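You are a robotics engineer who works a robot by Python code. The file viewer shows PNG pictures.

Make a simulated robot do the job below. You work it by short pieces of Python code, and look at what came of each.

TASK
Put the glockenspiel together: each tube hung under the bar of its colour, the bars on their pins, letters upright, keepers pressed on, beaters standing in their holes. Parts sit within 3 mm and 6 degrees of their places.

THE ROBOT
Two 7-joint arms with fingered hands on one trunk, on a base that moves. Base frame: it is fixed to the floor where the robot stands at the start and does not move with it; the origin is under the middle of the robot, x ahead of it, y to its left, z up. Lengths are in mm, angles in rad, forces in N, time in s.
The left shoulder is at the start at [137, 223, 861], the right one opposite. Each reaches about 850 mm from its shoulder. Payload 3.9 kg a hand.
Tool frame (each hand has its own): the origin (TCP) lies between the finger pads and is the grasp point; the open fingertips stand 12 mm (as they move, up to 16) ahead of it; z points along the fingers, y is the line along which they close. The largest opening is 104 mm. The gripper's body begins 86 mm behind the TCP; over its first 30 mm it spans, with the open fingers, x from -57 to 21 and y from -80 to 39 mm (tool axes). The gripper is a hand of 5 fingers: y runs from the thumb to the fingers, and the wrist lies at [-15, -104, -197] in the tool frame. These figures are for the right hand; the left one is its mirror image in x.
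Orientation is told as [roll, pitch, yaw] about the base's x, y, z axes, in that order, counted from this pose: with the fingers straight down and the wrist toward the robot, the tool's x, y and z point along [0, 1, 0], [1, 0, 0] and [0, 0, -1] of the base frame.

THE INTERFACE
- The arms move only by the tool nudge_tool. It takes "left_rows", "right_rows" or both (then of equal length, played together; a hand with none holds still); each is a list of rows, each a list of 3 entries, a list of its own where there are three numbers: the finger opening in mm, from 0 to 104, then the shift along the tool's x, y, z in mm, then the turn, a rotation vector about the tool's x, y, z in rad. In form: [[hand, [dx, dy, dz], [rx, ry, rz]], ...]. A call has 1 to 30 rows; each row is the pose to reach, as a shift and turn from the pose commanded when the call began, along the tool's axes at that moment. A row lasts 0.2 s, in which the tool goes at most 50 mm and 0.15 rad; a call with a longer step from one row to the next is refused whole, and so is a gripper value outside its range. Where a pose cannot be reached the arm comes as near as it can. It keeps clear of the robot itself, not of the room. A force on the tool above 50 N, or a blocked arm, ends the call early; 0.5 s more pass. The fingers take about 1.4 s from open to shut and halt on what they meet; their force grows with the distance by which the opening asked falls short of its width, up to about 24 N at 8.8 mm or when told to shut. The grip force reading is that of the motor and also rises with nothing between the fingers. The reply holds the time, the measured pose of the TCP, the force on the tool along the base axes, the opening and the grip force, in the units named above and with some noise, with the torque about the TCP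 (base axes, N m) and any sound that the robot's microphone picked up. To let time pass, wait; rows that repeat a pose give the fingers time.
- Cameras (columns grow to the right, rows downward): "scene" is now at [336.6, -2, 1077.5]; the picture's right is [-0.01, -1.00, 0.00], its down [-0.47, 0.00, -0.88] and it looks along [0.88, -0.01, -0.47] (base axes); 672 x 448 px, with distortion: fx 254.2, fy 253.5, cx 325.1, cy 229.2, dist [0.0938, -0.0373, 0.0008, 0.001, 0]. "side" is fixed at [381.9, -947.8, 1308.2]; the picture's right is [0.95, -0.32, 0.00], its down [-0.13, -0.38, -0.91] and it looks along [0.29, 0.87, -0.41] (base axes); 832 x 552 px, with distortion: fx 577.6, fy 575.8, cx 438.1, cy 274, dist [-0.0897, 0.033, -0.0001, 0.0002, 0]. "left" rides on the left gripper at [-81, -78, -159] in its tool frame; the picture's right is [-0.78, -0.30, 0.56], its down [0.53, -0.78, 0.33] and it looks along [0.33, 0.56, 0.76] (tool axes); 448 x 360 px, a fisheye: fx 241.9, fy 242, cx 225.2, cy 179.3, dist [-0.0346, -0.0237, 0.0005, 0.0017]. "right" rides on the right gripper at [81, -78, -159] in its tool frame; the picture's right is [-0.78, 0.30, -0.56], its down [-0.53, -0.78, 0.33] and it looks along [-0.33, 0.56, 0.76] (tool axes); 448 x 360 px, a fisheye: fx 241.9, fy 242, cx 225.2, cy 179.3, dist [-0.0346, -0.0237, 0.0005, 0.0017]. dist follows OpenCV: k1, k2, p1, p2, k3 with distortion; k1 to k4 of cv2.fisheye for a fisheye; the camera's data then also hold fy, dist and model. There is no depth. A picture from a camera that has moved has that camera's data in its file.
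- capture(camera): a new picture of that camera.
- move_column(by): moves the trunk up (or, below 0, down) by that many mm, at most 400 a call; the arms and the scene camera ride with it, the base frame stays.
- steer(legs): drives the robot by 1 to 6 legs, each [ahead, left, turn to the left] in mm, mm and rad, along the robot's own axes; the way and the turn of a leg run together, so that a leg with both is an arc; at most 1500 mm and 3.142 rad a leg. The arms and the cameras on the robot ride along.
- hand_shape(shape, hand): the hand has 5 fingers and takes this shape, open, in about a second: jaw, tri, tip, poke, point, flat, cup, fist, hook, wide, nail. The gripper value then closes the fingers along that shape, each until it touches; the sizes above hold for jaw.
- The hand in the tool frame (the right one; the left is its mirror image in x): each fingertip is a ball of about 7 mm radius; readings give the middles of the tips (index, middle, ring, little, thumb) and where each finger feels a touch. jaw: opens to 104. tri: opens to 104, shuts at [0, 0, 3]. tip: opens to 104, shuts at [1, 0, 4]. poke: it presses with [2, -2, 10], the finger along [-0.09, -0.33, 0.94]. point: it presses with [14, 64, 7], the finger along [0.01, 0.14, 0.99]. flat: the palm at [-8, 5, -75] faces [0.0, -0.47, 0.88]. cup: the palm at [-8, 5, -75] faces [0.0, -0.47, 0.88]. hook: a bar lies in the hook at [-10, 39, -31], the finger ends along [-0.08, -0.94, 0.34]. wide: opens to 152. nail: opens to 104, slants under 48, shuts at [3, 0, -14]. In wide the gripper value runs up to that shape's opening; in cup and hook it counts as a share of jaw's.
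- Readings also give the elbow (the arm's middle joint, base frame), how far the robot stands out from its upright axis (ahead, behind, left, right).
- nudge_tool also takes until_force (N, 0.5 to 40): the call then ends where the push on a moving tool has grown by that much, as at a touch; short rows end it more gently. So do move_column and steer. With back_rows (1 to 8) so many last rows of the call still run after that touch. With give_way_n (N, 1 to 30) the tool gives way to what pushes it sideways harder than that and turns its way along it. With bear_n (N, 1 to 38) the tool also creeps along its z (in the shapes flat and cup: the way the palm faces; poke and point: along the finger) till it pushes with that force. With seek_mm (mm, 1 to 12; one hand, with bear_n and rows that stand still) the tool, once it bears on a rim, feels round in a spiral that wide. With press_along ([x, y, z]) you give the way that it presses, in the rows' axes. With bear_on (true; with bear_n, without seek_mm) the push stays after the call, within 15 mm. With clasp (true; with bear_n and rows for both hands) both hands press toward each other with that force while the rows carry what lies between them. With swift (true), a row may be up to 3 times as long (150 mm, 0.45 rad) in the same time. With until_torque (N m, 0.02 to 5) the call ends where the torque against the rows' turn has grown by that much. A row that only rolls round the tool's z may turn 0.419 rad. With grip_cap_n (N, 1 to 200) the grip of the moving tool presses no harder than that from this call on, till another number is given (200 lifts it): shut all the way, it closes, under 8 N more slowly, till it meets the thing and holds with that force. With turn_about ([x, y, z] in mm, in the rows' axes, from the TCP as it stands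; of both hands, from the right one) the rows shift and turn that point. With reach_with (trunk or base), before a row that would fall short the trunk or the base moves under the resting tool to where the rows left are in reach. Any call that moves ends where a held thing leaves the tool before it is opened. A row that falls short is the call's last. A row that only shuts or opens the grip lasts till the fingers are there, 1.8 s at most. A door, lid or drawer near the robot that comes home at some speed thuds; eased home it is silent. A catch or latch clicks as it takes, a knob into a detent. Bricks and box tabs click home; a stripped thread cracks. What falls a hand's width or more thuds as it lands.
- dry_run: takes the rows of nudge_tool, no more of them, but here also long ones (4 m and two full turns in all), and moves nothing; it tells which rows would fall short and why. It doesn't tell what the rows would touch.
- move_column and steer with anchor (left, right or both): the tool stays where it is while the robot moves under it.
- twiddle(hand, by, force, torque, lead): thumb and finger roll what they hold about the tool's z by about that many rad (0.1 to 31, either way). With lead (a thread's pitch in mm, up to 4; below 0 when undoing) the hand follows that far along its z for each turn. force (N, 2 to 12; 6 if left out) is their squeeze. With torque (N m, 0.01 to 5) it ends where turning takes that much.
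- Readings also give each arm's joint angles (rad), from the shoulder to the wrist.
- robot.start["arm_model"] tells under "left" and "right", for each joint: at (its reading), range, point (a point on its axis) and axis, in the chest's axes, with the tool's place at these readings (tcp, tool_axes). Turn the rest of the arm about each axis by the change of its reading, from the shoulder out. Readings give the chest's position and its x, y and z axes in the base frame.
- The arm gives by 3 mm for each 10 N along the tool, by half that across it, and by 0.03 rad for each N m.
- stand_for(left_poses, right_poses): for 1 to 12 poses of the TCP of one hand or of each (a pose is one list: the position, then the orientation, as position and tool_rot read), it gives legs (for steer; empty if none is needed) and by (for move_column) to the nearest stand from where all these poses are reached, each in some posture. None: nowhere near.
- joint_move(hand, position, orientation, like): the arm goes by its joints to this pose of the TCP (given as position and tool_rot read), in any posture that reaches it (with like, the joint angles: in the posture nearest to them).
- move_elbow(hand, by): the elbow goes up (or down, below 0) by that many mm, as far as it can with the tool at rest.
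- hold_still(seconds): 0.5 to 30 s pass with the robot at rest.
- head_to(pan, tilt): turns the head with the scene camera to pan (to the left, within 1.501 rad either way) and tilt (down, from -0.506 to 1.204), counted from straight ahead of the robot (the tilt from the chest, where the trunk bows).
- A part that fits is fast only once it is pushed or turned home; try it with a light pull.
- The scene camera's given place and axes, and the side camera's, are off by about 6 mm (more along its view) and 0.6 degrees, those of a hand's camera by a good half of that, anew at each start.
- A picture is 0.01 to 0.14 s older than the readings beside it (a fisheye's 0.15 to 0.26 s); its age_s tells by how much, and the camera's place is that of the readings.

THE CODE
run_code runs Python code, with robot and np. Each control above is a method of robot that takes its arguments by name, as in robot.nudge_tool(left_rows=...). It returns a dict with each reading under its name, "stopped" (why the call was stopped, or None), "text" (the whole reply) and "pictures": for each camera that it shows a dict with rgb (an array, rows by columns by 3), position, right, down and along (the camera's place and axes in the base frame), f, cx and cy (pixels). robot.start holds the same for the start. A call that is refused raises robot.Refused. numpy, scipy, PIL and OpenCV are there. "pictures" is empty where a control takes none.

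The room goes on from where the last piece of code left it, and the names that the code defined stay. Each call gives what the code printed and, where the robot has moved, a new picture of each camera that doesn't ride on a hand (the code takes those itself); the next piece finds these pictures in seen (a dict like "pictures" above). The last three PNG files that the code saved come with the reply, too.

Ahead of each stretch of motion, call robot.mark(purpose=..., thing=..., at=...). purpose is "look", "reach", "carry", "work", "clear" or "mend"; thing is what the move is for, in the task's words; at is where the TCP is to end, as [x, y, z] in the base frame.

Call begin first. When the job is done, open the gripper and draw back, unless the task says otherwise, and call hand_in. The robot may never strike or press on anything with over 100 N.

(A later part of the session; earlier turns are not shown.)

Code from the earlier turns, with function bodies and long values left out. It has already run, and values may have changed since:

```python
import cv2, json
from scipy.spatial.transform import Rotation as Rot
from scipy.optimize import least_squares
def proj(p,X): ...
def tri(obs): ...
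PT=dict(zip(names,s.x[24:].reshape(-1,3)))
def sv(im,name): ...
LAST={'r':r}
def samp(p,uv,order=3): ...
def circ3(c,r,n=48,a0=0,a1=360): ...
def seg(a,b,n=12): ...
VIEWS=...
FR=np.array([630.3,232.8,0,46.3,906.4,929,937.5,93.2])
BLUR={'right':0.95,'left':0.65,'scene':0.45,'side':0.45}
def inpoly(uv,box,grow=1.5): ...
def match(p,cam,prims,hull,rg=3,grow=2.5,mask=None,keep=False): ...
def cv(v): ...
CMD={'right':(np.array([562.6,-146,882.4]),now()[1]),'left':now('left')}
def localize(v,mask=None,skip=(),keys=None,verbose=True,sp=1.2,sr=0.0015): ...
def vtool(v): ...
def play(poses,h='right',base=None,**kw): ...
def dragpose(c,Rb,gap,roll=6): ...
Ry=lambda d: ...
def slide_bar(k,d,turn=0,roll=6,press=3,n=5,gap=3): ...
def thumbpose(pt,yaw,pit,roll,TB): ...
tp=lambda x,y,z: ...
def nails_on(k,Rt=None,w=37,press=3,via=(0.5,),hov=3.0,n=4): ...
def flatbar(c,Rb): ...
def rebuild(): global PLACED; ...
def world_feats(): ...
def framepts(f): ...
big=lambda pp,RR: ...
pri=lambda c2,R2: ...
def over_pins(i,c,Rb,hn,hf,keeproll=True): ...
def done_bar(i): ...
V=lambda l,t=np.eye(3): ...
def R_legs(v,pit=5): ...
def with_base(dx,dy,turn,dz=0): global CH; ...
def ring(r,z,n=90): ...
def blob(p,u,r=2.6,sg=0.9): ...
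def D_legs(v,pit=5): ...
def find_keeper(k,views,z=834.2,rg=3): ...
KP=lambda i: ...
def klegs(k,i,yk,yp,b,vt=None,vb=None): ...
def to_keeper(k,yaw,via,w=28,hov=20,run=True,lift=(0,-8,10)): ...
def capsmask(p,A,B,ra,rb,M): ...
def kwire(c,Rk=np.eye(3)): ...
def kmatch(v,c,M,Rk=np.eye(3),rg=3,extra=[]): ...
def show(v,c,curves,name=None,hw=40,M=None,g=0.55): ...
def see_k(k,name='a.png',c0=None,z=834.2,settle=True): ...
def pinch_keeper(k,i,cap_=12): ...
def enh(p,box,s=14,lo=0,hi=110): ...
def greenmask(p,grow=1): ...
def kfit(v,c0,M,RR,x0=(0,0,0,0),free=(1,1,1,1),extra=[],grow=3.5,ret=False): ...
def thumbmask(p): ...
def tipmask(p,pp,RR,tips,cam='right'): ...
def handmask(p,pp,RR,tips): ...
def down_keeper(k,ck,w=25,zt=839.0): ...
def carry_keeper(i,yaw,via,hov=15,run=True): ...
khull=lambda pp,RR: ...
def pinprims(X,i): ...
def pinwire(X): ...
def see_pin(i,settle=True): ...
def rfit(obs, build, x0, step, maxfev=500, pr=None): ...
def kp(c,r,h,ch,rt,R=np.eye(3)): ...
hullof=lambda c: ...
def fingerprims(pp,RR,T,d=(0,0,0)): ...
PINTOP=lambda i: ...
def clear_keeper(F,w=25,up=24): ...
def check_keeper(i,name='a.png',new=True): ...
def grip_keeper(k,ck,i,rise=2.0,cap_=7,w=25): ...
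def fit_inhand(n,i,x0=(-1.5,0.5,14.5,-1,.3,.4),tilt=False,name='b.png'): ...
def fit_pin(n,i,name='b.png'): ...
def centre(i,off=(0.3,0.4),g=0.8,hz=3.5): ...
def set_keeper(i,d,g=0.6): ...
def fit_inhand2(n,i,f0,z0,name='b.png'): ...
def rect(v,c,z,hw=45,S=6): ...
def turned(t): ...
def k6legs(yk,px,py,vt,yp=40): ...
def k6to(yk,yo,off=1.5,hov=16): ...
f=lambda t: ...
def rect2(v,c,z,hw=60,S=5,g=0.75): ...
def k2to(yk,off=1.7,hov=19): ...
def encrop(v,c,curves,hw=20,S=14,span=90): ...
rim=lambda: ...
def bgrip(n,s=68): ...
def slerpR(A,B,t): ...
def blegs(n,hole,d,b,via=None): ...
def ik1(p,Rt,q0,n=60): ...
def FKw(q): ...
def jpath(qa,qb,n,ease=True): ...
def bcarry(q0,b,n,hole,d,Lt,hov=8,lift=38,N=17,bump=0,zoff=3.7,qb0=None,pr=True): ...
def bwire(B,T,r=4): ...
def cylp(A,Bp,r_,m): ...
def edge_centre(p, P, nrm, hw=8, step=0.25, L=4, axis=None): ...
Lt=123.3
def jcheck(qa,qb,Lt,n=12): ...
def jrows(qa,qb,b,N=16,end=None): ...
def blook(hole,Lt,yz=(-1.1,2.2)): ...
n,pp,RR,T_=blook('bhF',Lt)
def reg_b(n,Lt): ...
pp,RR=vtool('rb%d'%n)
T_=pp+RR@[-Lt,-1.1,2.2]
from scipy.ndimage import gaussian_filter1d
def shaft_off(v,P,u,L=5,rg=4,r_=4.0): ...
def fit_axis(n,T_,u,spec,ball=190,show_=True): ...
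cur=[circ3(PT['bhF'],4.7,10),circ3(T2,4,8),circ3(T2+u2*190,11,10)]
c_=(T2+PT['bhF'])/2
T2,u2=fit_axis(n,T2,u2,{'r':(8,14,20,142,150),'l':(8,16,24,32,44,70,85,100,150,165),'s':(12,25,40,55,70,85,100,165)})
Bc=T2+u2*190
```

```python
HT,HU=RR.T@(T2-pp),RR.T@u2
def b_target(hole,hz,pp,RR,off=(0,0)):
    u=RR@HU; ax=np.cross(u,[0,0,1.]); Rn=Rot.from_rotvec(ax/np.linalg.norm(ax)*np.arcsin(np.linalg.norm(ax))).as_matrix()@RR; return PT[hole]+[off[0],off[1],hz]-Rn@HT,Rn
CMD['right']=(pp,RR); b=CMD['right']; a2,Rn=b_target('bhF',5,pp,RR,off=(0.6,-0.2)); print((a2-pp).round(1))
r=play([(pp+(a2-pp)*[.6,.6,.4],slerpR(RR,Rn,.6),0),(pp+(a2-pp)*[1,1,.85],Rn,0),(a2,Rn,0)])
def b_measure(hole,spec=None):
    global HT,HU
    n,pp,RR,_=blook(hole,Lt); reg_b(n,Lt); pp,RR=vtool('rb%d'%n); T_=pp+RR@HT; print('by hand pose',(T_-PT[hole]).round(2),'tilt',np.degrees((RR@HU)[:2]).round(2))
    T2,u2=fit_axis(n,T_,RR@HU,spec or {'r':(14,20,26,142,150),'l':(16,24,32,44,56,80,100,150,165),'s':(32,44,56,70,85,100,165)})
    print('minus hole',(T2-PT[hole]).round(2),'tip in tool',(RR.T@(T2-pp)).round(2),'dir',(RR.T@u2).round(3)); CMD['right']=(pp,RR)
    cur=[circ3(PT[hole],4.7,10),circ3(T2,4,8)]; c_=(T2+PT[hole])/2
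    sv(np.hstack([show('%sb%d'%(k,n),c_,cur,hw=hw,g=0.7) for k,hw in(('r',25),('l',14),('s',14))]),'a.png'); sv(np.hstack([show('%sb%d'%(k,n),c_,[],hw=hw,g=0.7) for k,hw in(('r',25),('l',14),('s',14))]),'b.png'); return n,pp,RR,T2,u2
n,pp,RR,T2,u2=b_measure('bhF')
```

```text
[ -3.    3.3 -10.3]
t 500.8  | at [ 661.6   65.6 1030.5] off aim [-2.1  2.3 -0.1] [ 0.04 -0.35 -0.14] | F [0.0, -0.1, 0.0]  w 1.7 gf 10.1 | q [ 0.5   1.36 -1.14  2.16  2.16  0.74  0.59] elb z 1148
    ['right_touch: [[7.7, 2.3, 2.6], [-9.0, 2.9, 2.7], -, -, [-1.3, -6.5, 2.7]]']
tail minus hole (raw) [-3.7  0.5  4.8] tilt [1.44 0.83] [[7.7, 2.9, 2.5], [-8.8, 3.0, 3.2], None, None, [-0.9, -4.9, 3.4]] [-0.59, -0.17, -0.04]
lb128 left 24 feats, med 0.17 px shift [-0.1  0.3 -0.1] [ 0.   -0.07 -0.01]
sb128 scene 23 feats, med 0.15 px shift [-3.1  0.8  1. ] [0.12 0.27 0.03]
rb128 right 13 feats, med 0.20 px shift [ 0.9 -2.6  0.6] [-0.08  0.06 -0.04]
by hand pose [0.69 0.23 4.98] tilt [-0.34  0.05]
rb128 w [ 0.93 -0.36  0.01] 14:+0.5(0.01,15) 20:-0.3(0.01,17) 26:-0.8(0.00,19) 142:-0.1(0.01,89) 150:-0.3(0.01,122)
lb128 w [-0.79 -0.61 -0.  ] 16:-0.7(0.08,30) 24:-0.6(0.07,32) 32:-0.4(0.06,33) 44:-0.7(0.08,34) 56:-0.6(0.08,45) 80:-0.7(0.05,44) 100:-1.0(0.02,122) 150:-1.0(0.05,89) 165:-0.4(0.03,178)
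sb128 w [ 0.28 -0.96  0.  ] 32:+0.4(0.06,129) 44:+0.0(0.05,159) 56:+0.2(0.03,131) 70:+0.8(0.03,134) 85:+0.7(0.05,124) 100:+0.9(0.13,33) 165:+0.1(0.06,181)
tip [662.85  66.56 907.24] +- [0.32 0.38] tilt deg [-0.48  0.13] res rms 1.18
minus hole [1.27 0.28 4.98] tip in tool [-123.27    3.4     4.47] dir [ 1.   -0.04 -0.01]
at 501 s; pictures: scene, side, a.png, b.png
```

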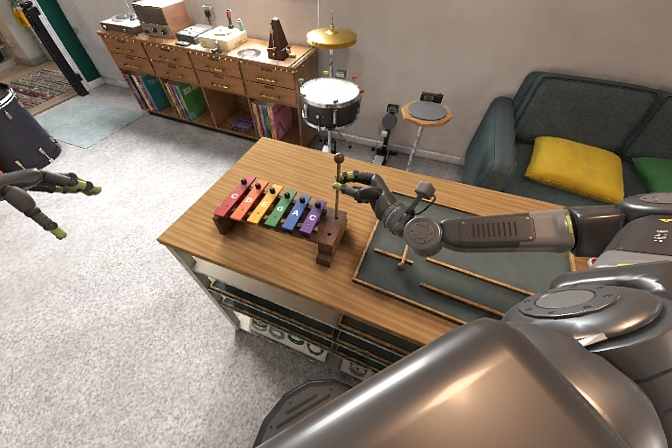

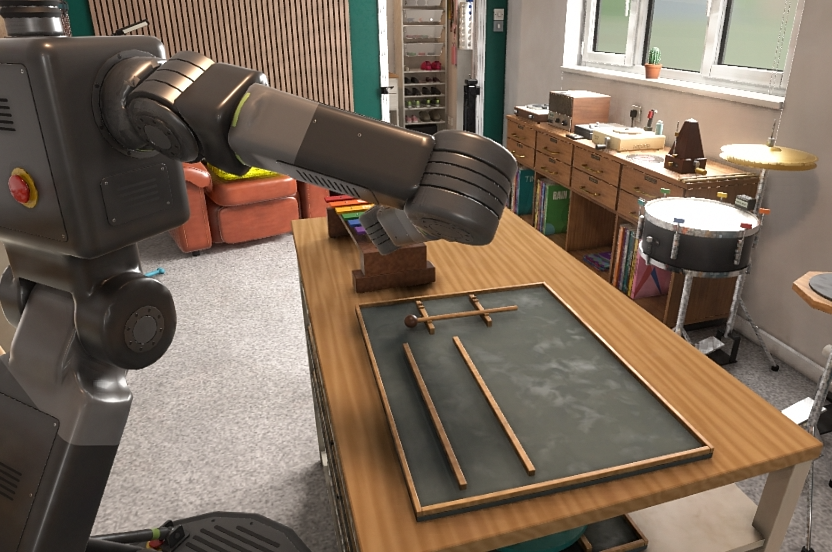

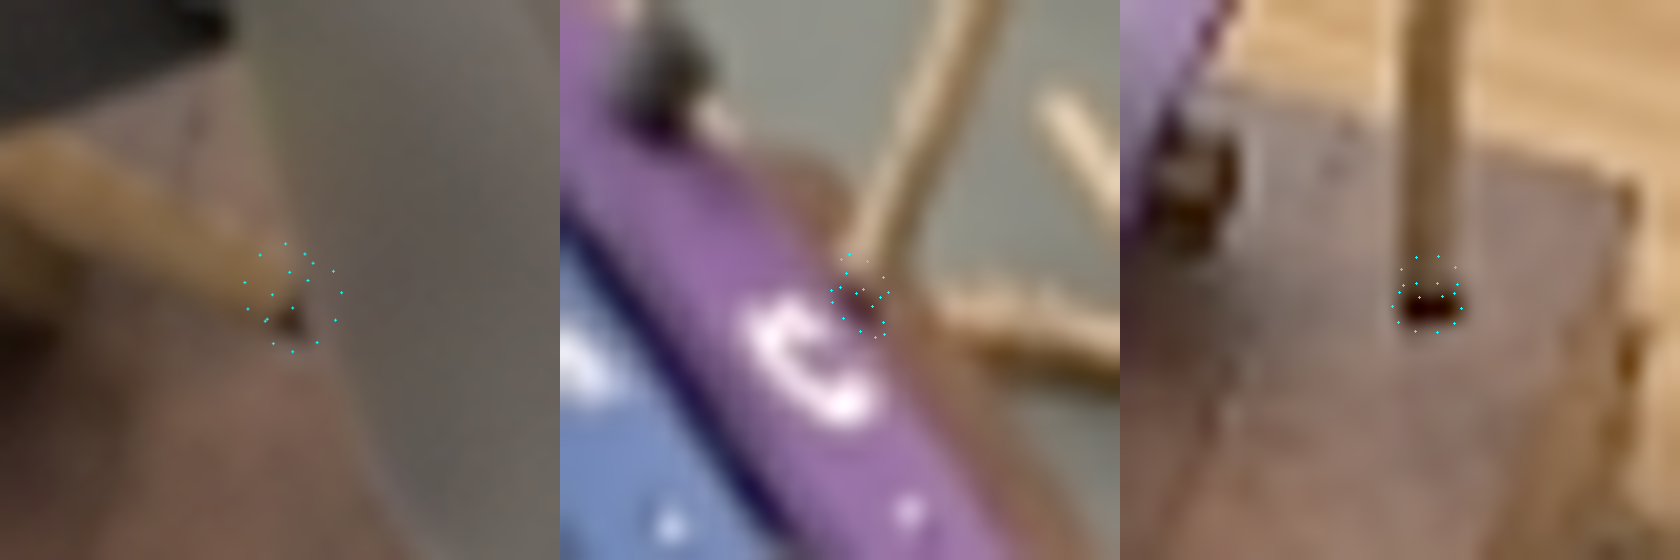

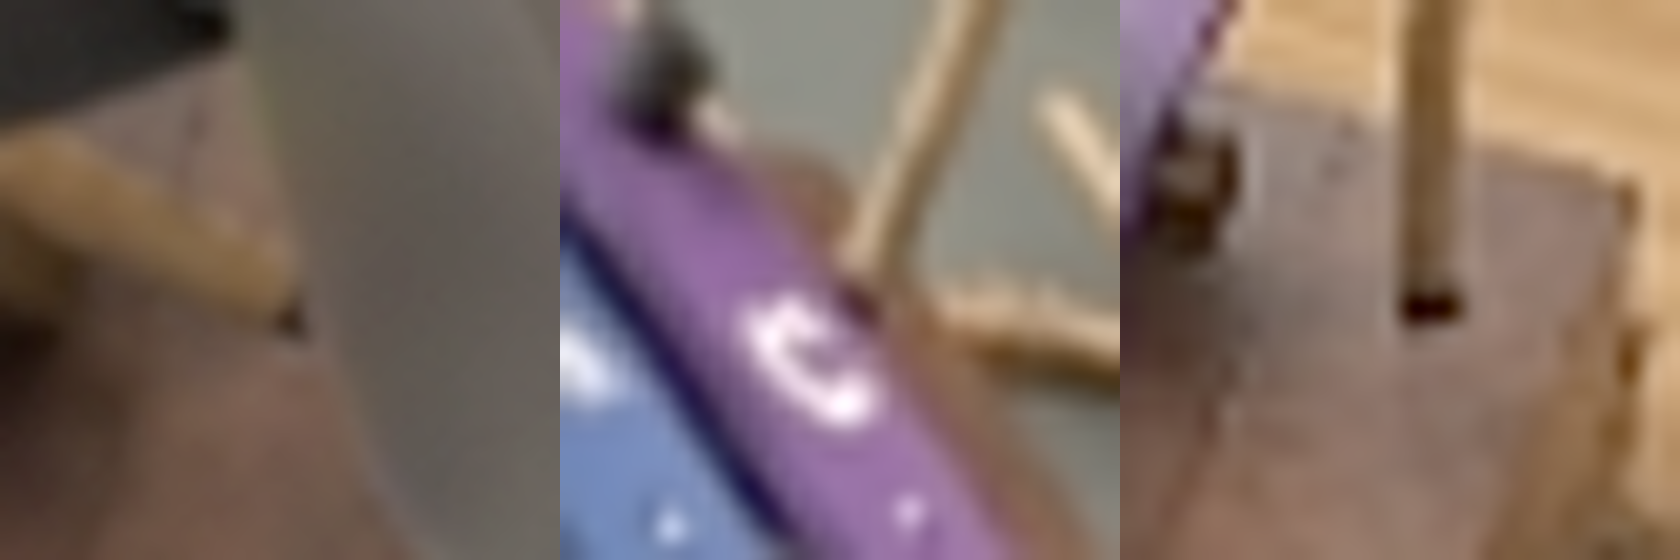

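```python
b=CMD['right']; s=np.array([-0.8,-0.2,0]); z0=b[0][2]; tz0=4.98
r=play([(b[0]+s+[0,0,-z],b[1],0) for z in(1.5,4,7,10,14,19,24,29,34,39,44,49)],until_force=2.5)
print('depth',round(z0-r['right_position'][2]-tz0,1))
```

```text
t 502.9 STOP stopped in row 5 (right hand): the force on the tool changed by as much as was asked; the commanded pose now l | at [ 662.6   64.9 1023.1] off aim [ 0.4  1.3 41.5] [ 0.   -0.05  0.04] | F [0.0, -0.1, 0.0]  w 3.1 gf 10.2 | q [ 0.49  1.35 -1.15  2.14  2.14  0.74  0.61] elb z 1145
    ['right_touch: [[8.7, 1.6, 3.1], [-8.1, 3.2, 3.2], -, -, [0.4, -4.8, 1.8]]']
depth 2.4
at 503 s; pictures: scene, side
```

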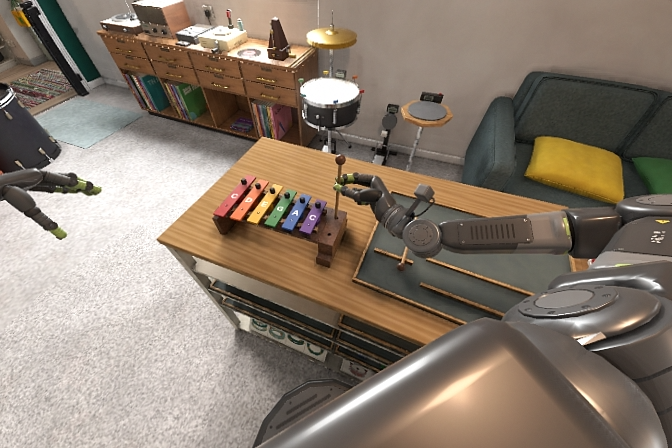

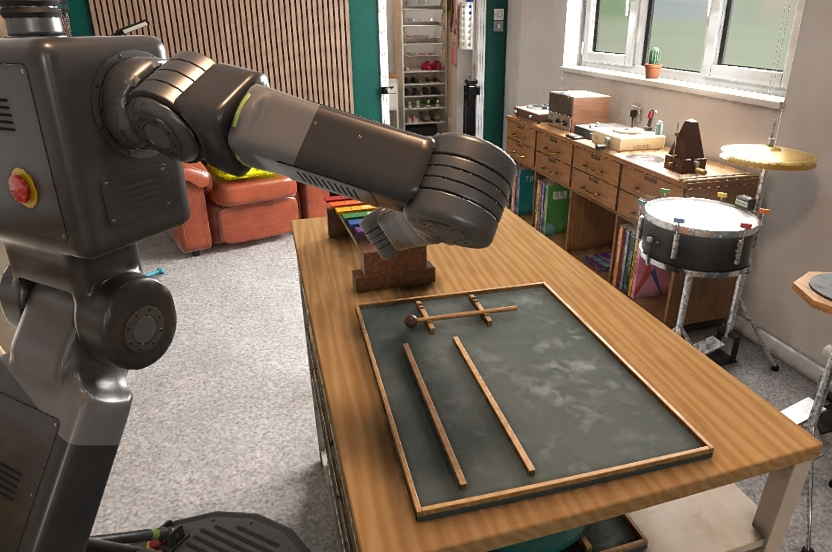

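```python
HT,HU=RR.T@(T2-pp)*0.5+HT*0.5,RR.T@u2*0.5+HU*0.5
n,pp,RR,T2,u2=b_measure('bhF',{'r':(16,22,28,34,142,150),'l':(20,28,36,44,56,68,80,100,150,165),'s':(40,50,60,70,85,100,165)})
```

```text
tail minus hole (raw) [-4.1 -0.2 -2.4] tilt [1.43 0.91] [[8.2, 2.4, 3.1], [-8.1, 3.5, 3.6], None, None, [1.8, -4.8, 2.2]] [-0.09, -0.12, 0.52]
lb129 left 24 feats, med 0.14 px shift [-0.2  0.3 -0.1] [ 0.01 -0.07  0.  ]
sb129 scene 23 feats, med 0.14 px shift [-3.   0.8  0.8] [0.13 0.26 0.03]
rb129 right 13 feats, med 0.12 px shift [ 2.3 -2.7  1.3] [-0.06 -0.01 -0.02]
by hand pose [ 1.88 -0.24 -1.29] tilt [-0.43  0.09]
rb129 w [ 0.93 -0.36  0.01] 16:-0.9(0.01,20) 22:-1.8(0.01,18) 28:-2.1(0.01,17) 34:-1.0(0.07,39) 142:+1.0(0.01,91) 150:+1.1(0.01,121)
lb129 w [-0.79 -0.61 -0.  ] 20:+0.1(0.06,27) 28:+0.2(0.06,30) 36:+0.2(0.05,32) 44:+0.1(0.06,33) 56:+0.1(0.07,41) 68:-4.0(0.05,12) 80:+0.0(0.04,59) 100:-3.9(0.02,92) 150:-0.8(0.04,96) 165:+0.0(0.03,170)
sb129 w [ 0.28 -0.96  0.  ] 40:-0.8(0.05,162) 50:-0.8(0.03,168) 60:+0.2(0.02,141) 70:+0.5(0.04,149) 85:+0.3(0.08,162) 100:+0.7(0.07,32) 165:+1.9(0.04,179)
tip [662.17  67.25 900.97] +- [0.32 0.4 ] tilt deg [ 0.39 -0.83] res rms 0.9
minus hole [ 0.59  0.96 -1.29] tip in tool [-123.29    1.93    5.79] dir [ 1.   -0.02 -0.03]
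at 503 s; pictures: scene, side, a.png, b.png
```

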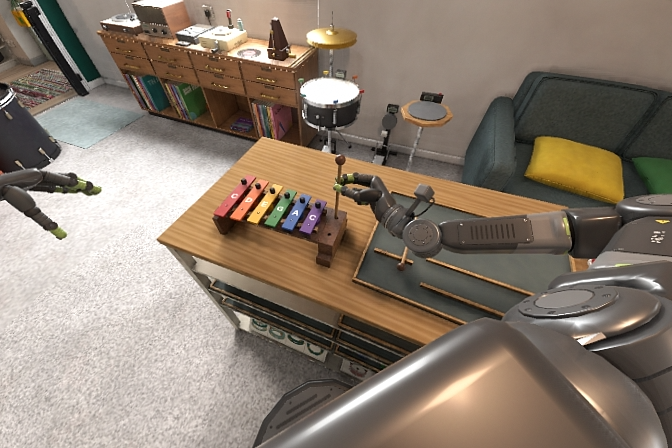

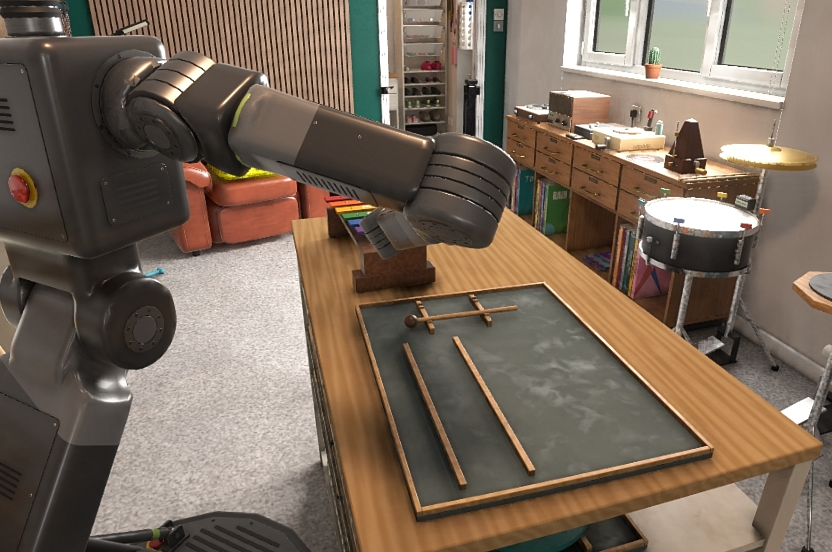

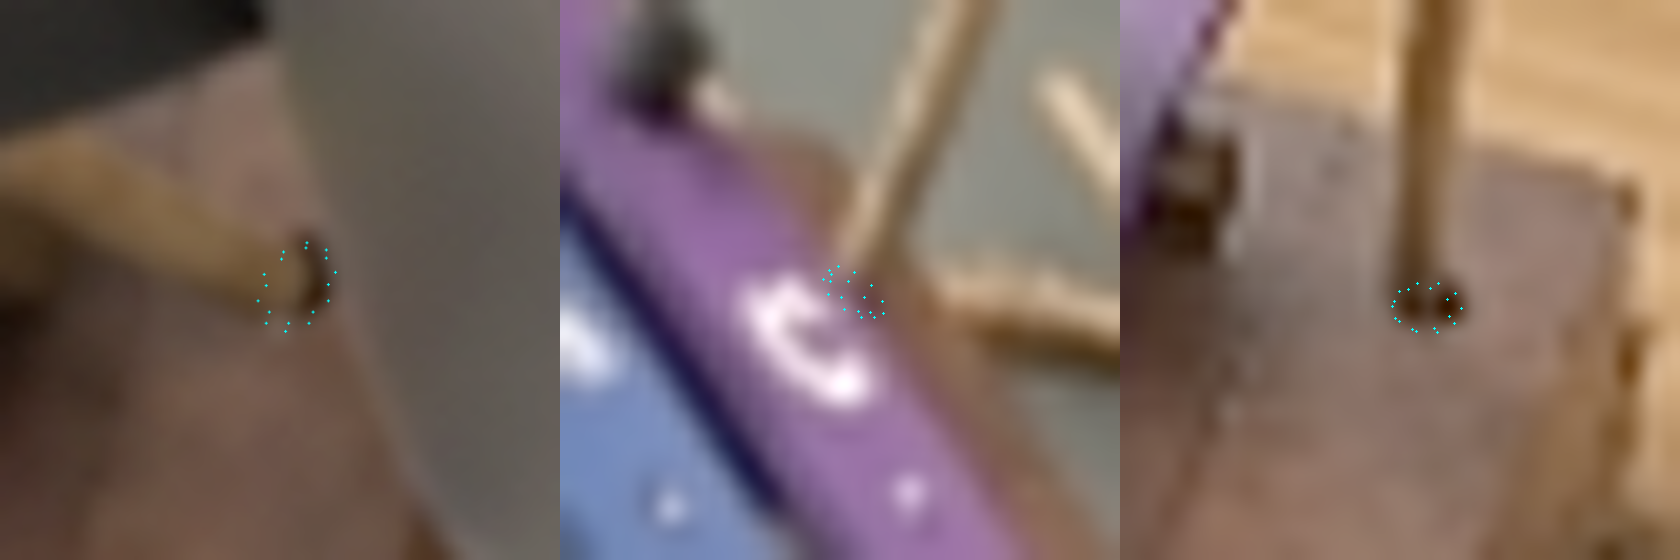

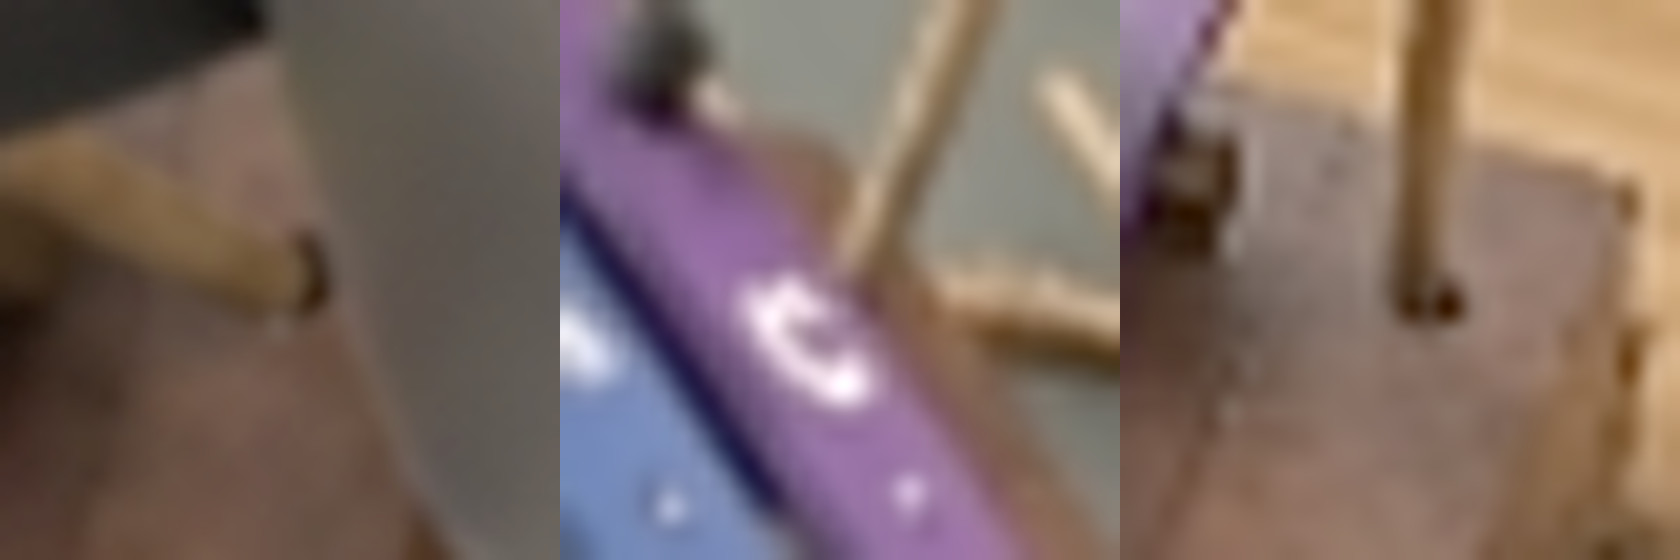

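```python
HT=RR.T@(PT['bhF']+[-0.2,1.9,-0.3]-pp); HU=RR.T@(u2+[0.005,-0.006,0]); print(HT.round(2),HU.round(3))
b=CMD['right']; robot.mark(purpose='mend',thing='beater',at=(b[0]+[0,-2,-30]).round(1).tolist())
r=play([(b[0]+[0,-0.3,1.6],b[1],0),(b[0]+[0.2,-1.7,1.6],b[1],0)])
n,pp,RR,T2,u2=b_measure('bhF',{'r':(16,22,28,34,142,150),'l':(20,28,36,44,56,80,150,165),'s':(16,24,32,40,50,60,70,85,165)})
```

```text
[-122.31    1.2     6.78] [ 1.   -0.02 -0.04]
t 504.1  | at [ 661.2   62.7 1025.2] off aim [-2.9  1.1 -0.8] [-0.    0.04 -0.1 ] | F [-0.4, 0.3, 0.8]  w 2.8 gf 10.2 | q [ 0.49  1.36 -1.14  2.15  2.14  0.75  0.61] elb z 1147
    ['right_touch: [[8.9, 1.1, 3.4], [-7.8, 2.6, 3.1], -, -, [0.2, -5.6, 2.0]]']
tail minus hole (raw) [-4.3 -3.  -0. ] tilt [1.48 0.94] [[8.0, 2.0, 4.0], [-8.0, 3.2, 2.7], None, None, [-0.1, -5.5, 1.4]] [0.05, 0.0, 0.22]
lb130 left 24 feats, med 0.15 px shift [-0.2  0.3  0. ] [-0.01 -0.07 -0.  ]
sb130 scene 23 feats, med 0.14 px shift [-3.1  1.   1.5] [0.09 0.28 0.03]
rb130 right 14 feats, med 0.21 px shift [ 0.9 -2.1  0.9] [-0.08  0.02 -0.01]
by hand pose [-1.74 -0.43  1.52] tilt [ 0.75 -1.1 ]
rb130 w [ 0.93 -0.38 -0.02] 16:+1.4(0.01,14) 22:+0.7(0.00,15) 28:+0.5(0.01,16) 34:+0.8(0.01,46) 142:-0.1(0.01,95) 150:-0.3(0.01,118)
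lb130 w [-0.79 -0.61 -0.  ] 20:-1.8(0.07,24) 28:-1.6(0.06,30) 36:-1.4(0.07,29) 44:-1.3(0.07,27) 56:-1.2(0.05,45) 80:-0.9(0.04,49) 150:-0.3(0.03,83) 165:+0.5(0.03,134)
sb130 w [ 0.26 -0.97 -0.02] 16:+0.5(0.05,80) 24:+0.8(0.04,52) 32:-2.6(0.02,54) 40:+1.1(0.02,112) 50:+0.9(0.04,131) 60:+0.5(0.06,134) 70:+0.3(0.04,160) 85:+1.1(0.04,155) 165:+0.5(0.03,147)
tip [661.59  66.12 903.77] +- [0.33 0.4 ] tilt deg [ 0.01 -1.3 ] res rms 1.4
minus hole [ 0.01 -0.16  1.52] tip in tool [-122.26    2.96    6.89] dir [ 1.   -0.03 -0.04]
at 505 s; pictures: scene, side, a.png, b.png
```

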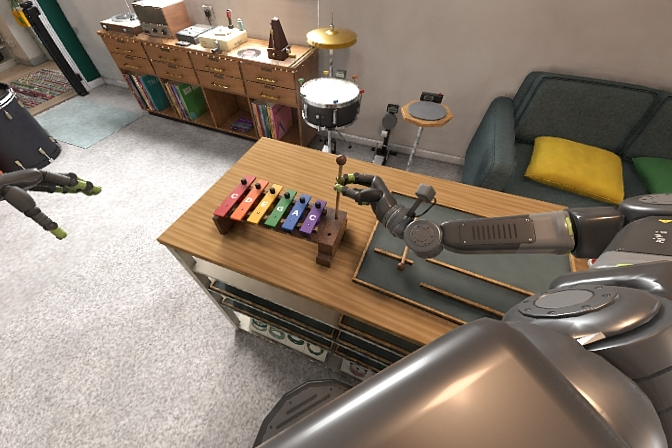

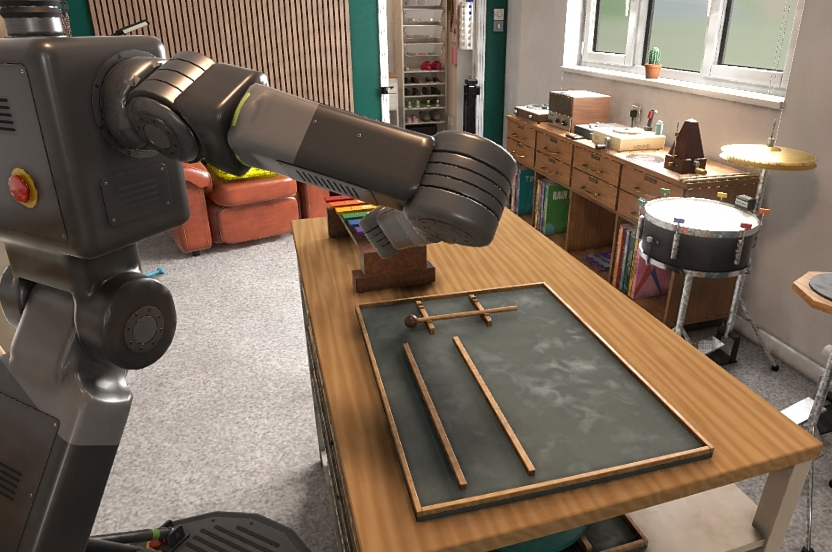

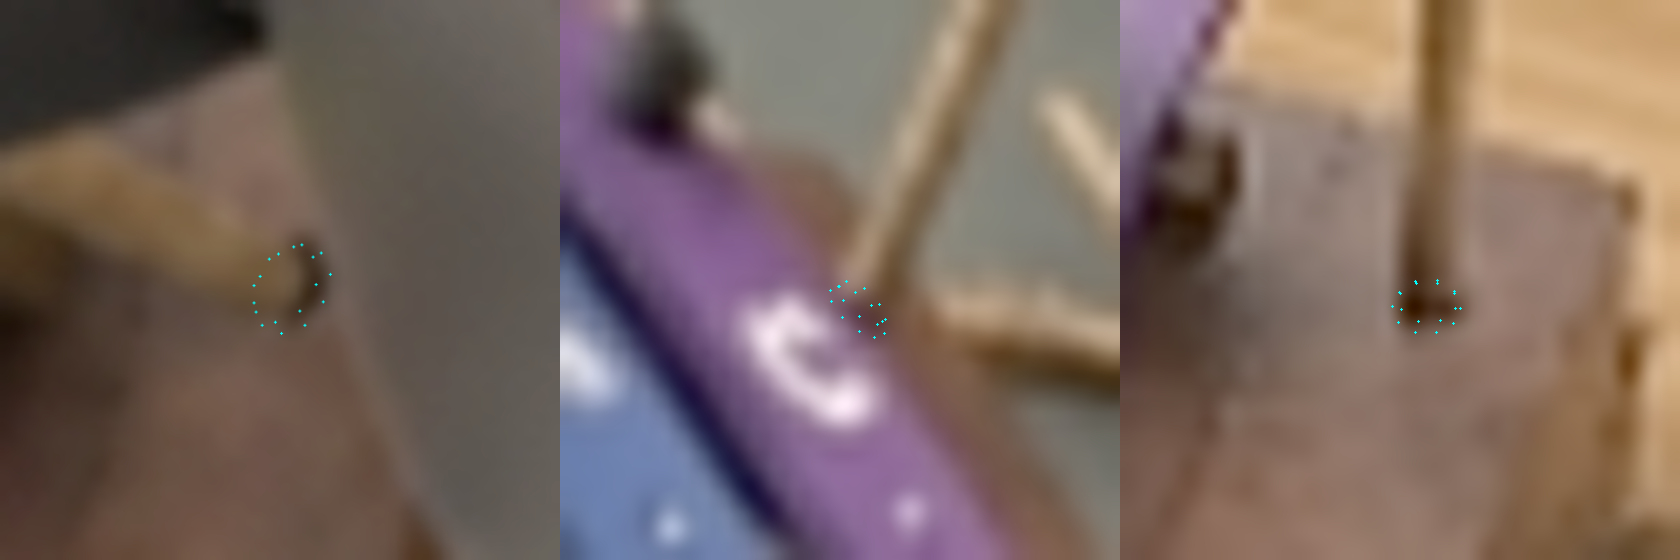

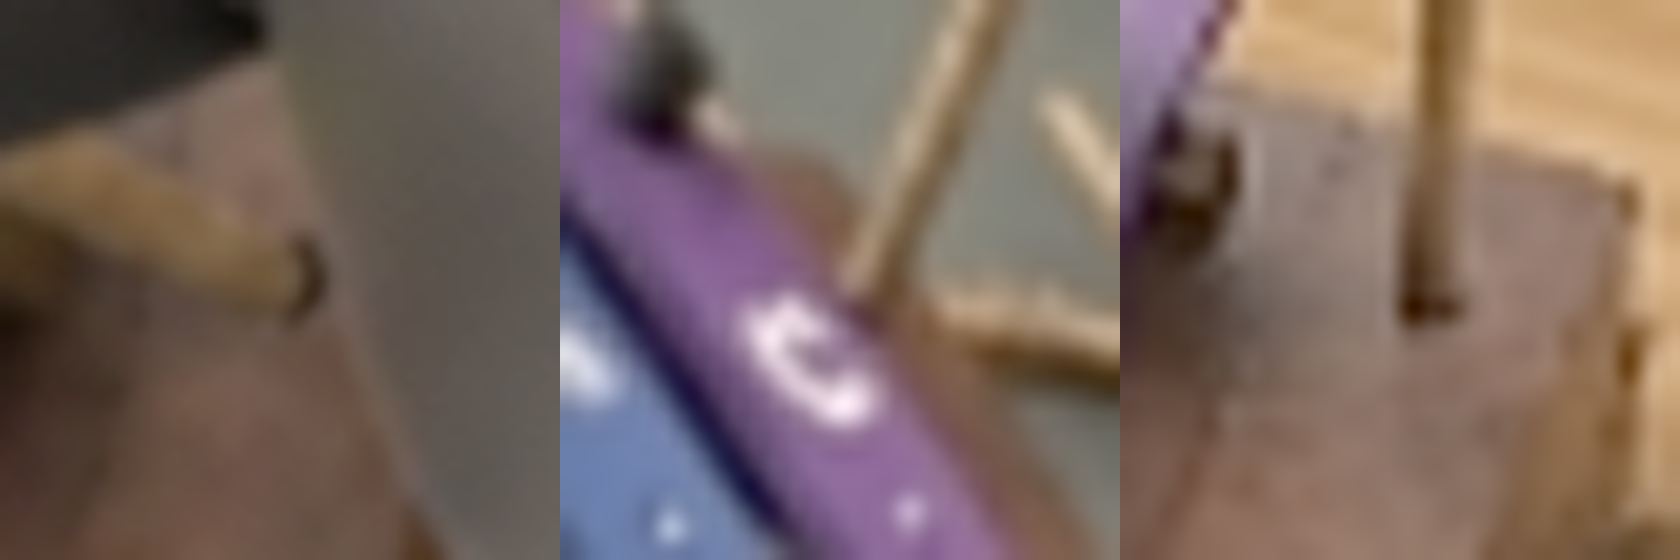

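```python
def fit_tip(n,hole,T0,u,name='a.png',ks='rs'):
    Hc=PT[hole]; obs=[]
    for k in ks:
        v='%sb%d'%(k,n); p=cv(v)[1]; hull=np.vstack([circ3(Hc,5,12),circ3(T0+u*11,4.5,12)]); M=None
        if k=='r':
            M=np.zeros((360,448),np.uint8); cv2.fillPoly(M,[PALM],1); M=M>0
        obs.append((v,hull,M,2.5 if k=='r' else 1.5))
    def build(x,v):
        j=ks.index(v[0]); p=cv(v)[1]; sh=np.array(p['right'])*x[3+2*j]+np.array(p['down'])*x[4+2*j]; T=T0+x[:3]+sh
        return [dict(k='cyl',m='h',o=Hc+sh-[0,0,0.05],ro=4.7,z0=0,z1=0.05),cylp(T+u*1.0,T+u*40,4,'s'),cylp(T,T+u*1.0,3.3,'s')]
    x=rfit(obs,build,[0]*(3+2*len(ks)),[.7]*(3+2*len(ks)),pr=lambda x:3*(x[3:]**2).sum()+0.7*x[2]**2,maxfev=500); sv(LAST['kimg'],name); print(n,'tip minus hole',(T0+x[:3]-Hc).round(2),'view shifts',x[3:].round(2)); return T0+x[:3]
p=cv('rb130')[1]; u_=proj(p,PT['bhF'])[0]; print(u_)
c0=u_+(np.array([280,280])-np.array([296,287]))/11.2; cv_=lambda x,y:c0+(np.array([x,y])-280)/11.2
PALM=np.round([cv_(250,-100),cv_(268,100),cv_(305,210),cv_(338,285),cv_(375,400),cv_(470,600),cv_(900,600),cv_(900,-100)]).astype(int); print(PALM)
Tf=fit_tip(130,'bhF',T2,u2); fit_tip(129,'bhF',PT['bhF']+[0,1,0.1],u2,'b.png');
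```

```text
[306.54 266.33]
[[302 232]
 [304 250]
 [307 259]
 [310 266]
 [314 276]
 [322 294]
 [360 294]
 [360 232]]
130 tip minus hole [-1.18  0.99  2.  ] view shifts [ 0.18 -0.32  0.21 -0.21]
129 tip minus hole [-1.41  2.8  -0.01] view shifts [ 0.37 -0.5   0.07 -0.51]
at 505 s; pictures: a.png, b.png
```

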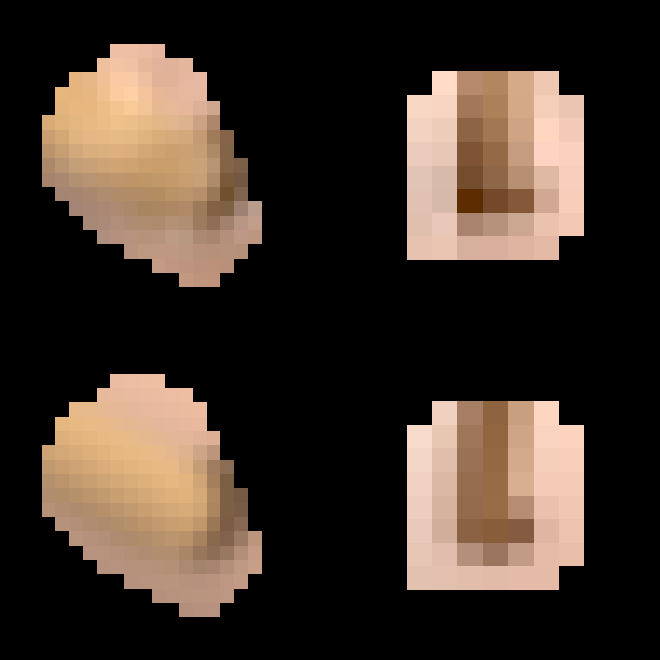

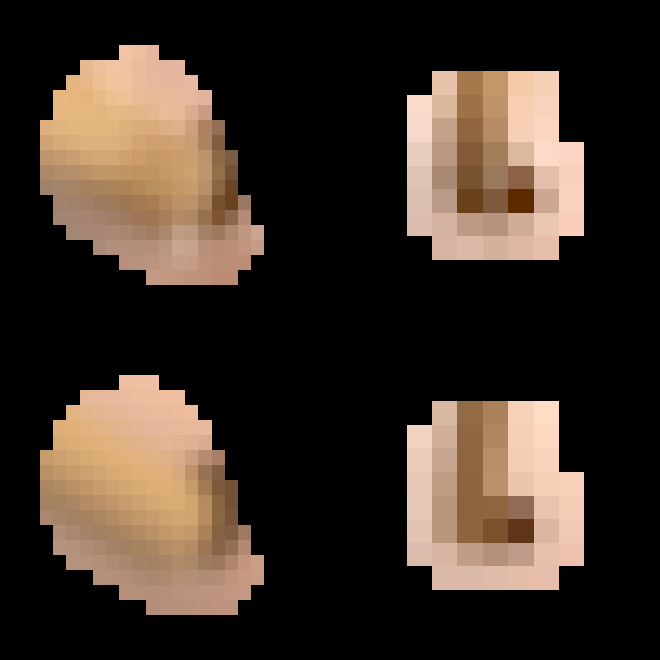

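```python
b=CMD['right']; s=np.array([0.45,-0.25,0]); z0=b[0][2]; tz0=1.6; robot.mark(purpose='carry',thing='beater',at=(b[0]+[0,0,-35]).round(1).tolist())
r=play([(b[0]+s+[0,0.02*max(0,z-8),-z],b[1],0) for z in(0.5,2.5,5,8,12,17,22,27,32,37,42,47)],until_force=2.5)
print('depth',round(z0-0.9-r['right_position'][2]-tz0,1))
```

```text
t 507.4  | at [661.2  64.8 977.7] off aim [-1.8  3.1 -1.5] [ 0.15 -0.04 -0.01] | F [-0.6, 0.2, 0.0]  w 4.1 gf 9.7 | q [ 0.43  1.27 -1.17  2.04  1.99  0.77  0.7 ] elb z 1117
    ['right_touch: [[8.2, 1.5, 2.0], [-10.1, 2.4, 2.8], -, -, [0.4, -4.9, 2.6]]']
depth 45.8
at 507 s; pictures: scene, side
```

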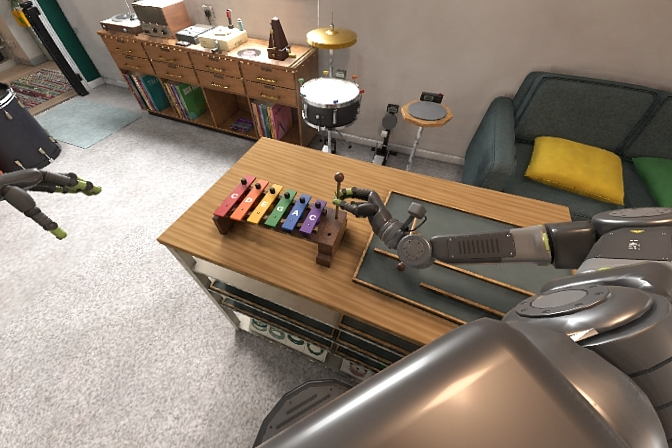

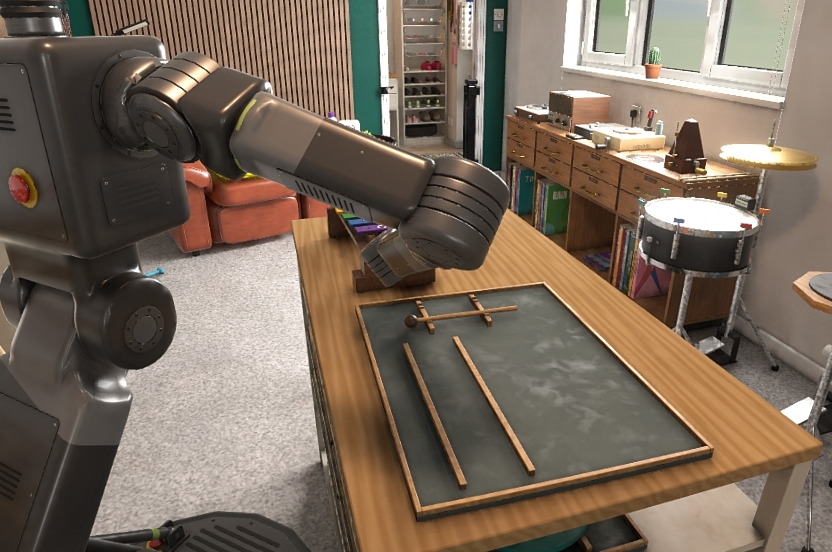

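```python
b=CMD['right']; z1=r['right_position'][2]
r=play([(b[0]+[0,0,-z],b[1],0) for z in(3,7,11,15,19,23,26)],until_force=2.5)
print('depth',round(z0-0.9-r['right_position'][2]-tz0,1))
n,pp,RR,_=blook('bhF',Lt); sv(np.hstack([show('%sb%d'%(k,n),PT['bhF']+[0,0,50],[],hw=hw,g=0.8) for k,hw in(('r',120),('l',55),('s',50))]),'a.png')
```

```text
t 508.6 STOP stopped in row 3 (right hand): the force on the tool changed by as much as was asked; the commanded pose now l | at [660.4  67.2 974.7] off aim [-2.5  5.6 21.6] [ 0.07 -0.16  0.07] | F [-1.2, 4.6, -0.6]  w 2.4 gf 9.7 | q [ 0.42  1.26 -1.17  2.03  1.98  0.77  0.7 ] elb z 1116
    ['right_touch: [[7.9, 3.3, -1.9], [-9.4, 1.8, -0.4], -, -, [-1.4, -3.2, -2.0]]']
depth 48.7
tail minus hole (raw) [ -5.    1.9 -51.1] tilt [1.4  0.92] [[8.7, 3.2, -3.0], [-8.7, 2.0, 0.1], None, None, [-0.6, -2.7, -2.4]] [-0.2, 4.53, -0.59]
at 509 s; pictures: scene, side, a.png
```

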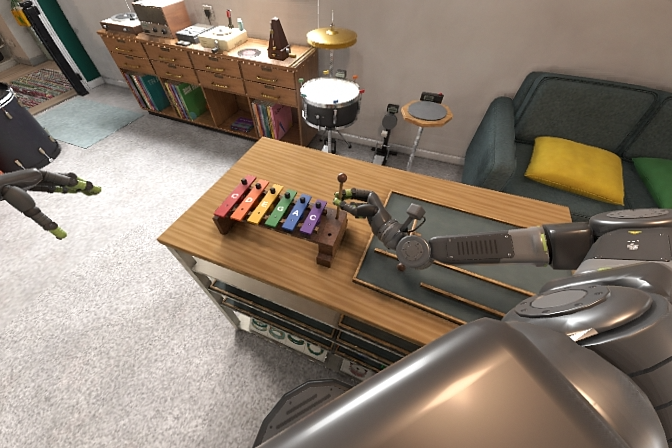

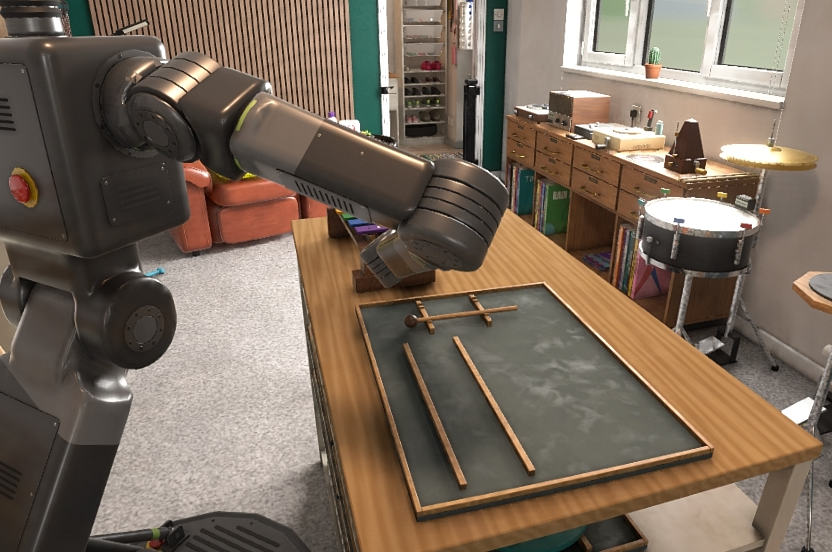

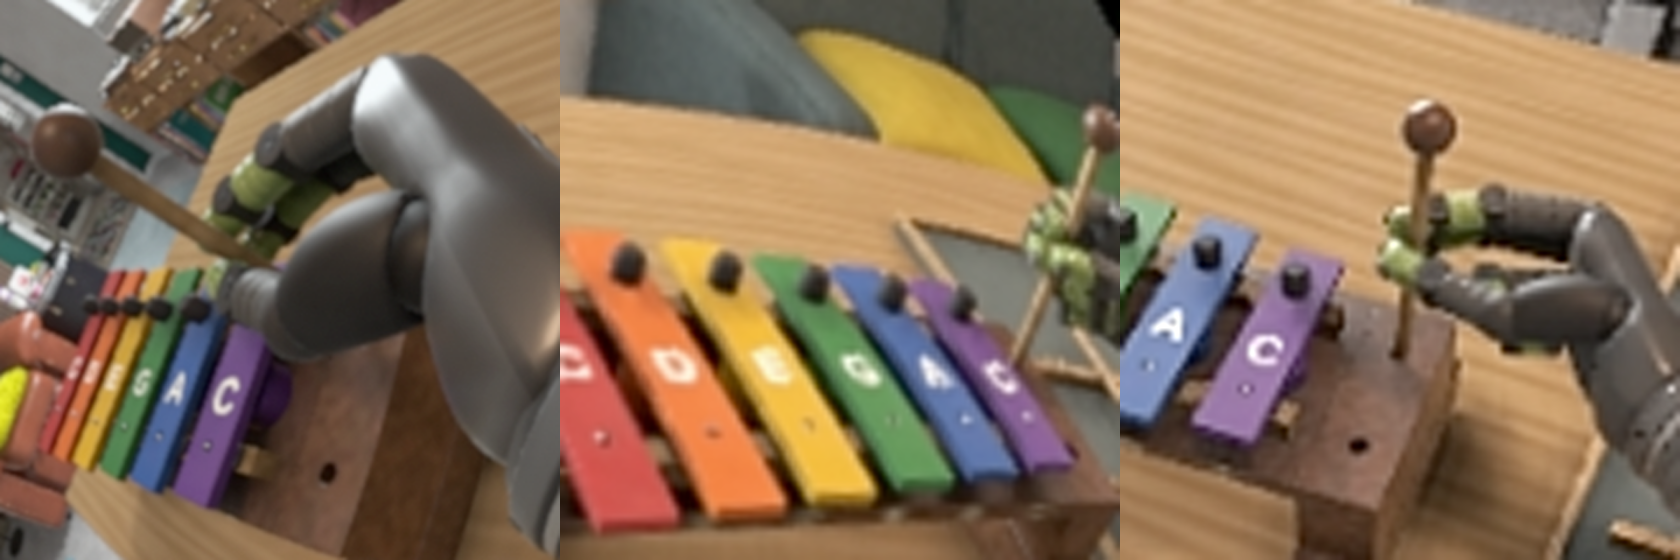

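```python
b=CMD['right']; robot.mark(purpose='clear',thing='beater',at=(b[0]+[0,-3,0]).round(1).tolist())
def ball_fit(views,c0,rg=4,excl=()):
    ob=[]
    for v in views:
        cam,p=cv(v); c=np.array(c0,float); hull=np.vstack([circ3(c,11.5,12),c+circ3([0,0,0],11.5,12)[:,[0,2,1]],c+circ3([0,0,0],11.5,12)[:,[2,0,1]]])
        m=match(p,cam,[dict(k='sph',m='b',o=c,r=11.3),cylp(c-[0,0,60],c,4,'s')],hull,rg=rg)
        print('  ',v,m and (m[0].round(2),round(m[1],2)))
        if m and m[1]<0.45: ob.append((p,proj(p,c)[0]+m[0]))
    return ob
n0=n
r=play([(b[0]+[0,-1,0],b[1],26),(b[0]+[0,-2,0],b[1],26)]); print(r['text'].split('\n')[-1])
n,pp,RR,_=blook('bhF',Lt); sv(np.hstack([show('%sb%d'%(k,n),PT['bhF']+[0,0,50],[],hw=hw,g=0.8) for k,hw in(('r',120),('l',55),('s',50))]),'a.png')
```

```text
t 509.9  | at [661.5  62.  976.1] off aim [ 1.  -3.3  1.3] [ 0.1   0.03 -0.02] | F [0.0, -0.5, 0.8]  w 8.3 gf 0.1 | q [ 0.42  1.27 -1.17  2.03  1.98  0.77  0.71] elb z 1118
head pan, tilt: [-0.452, 0.88]
tail minus hole (raw) [ -3.9  -3.5 -49.3] tilt [1.41 0.85] None [0.06, 0.04, 0.14]
at 511 s; pictures: scene, side, a.png
```

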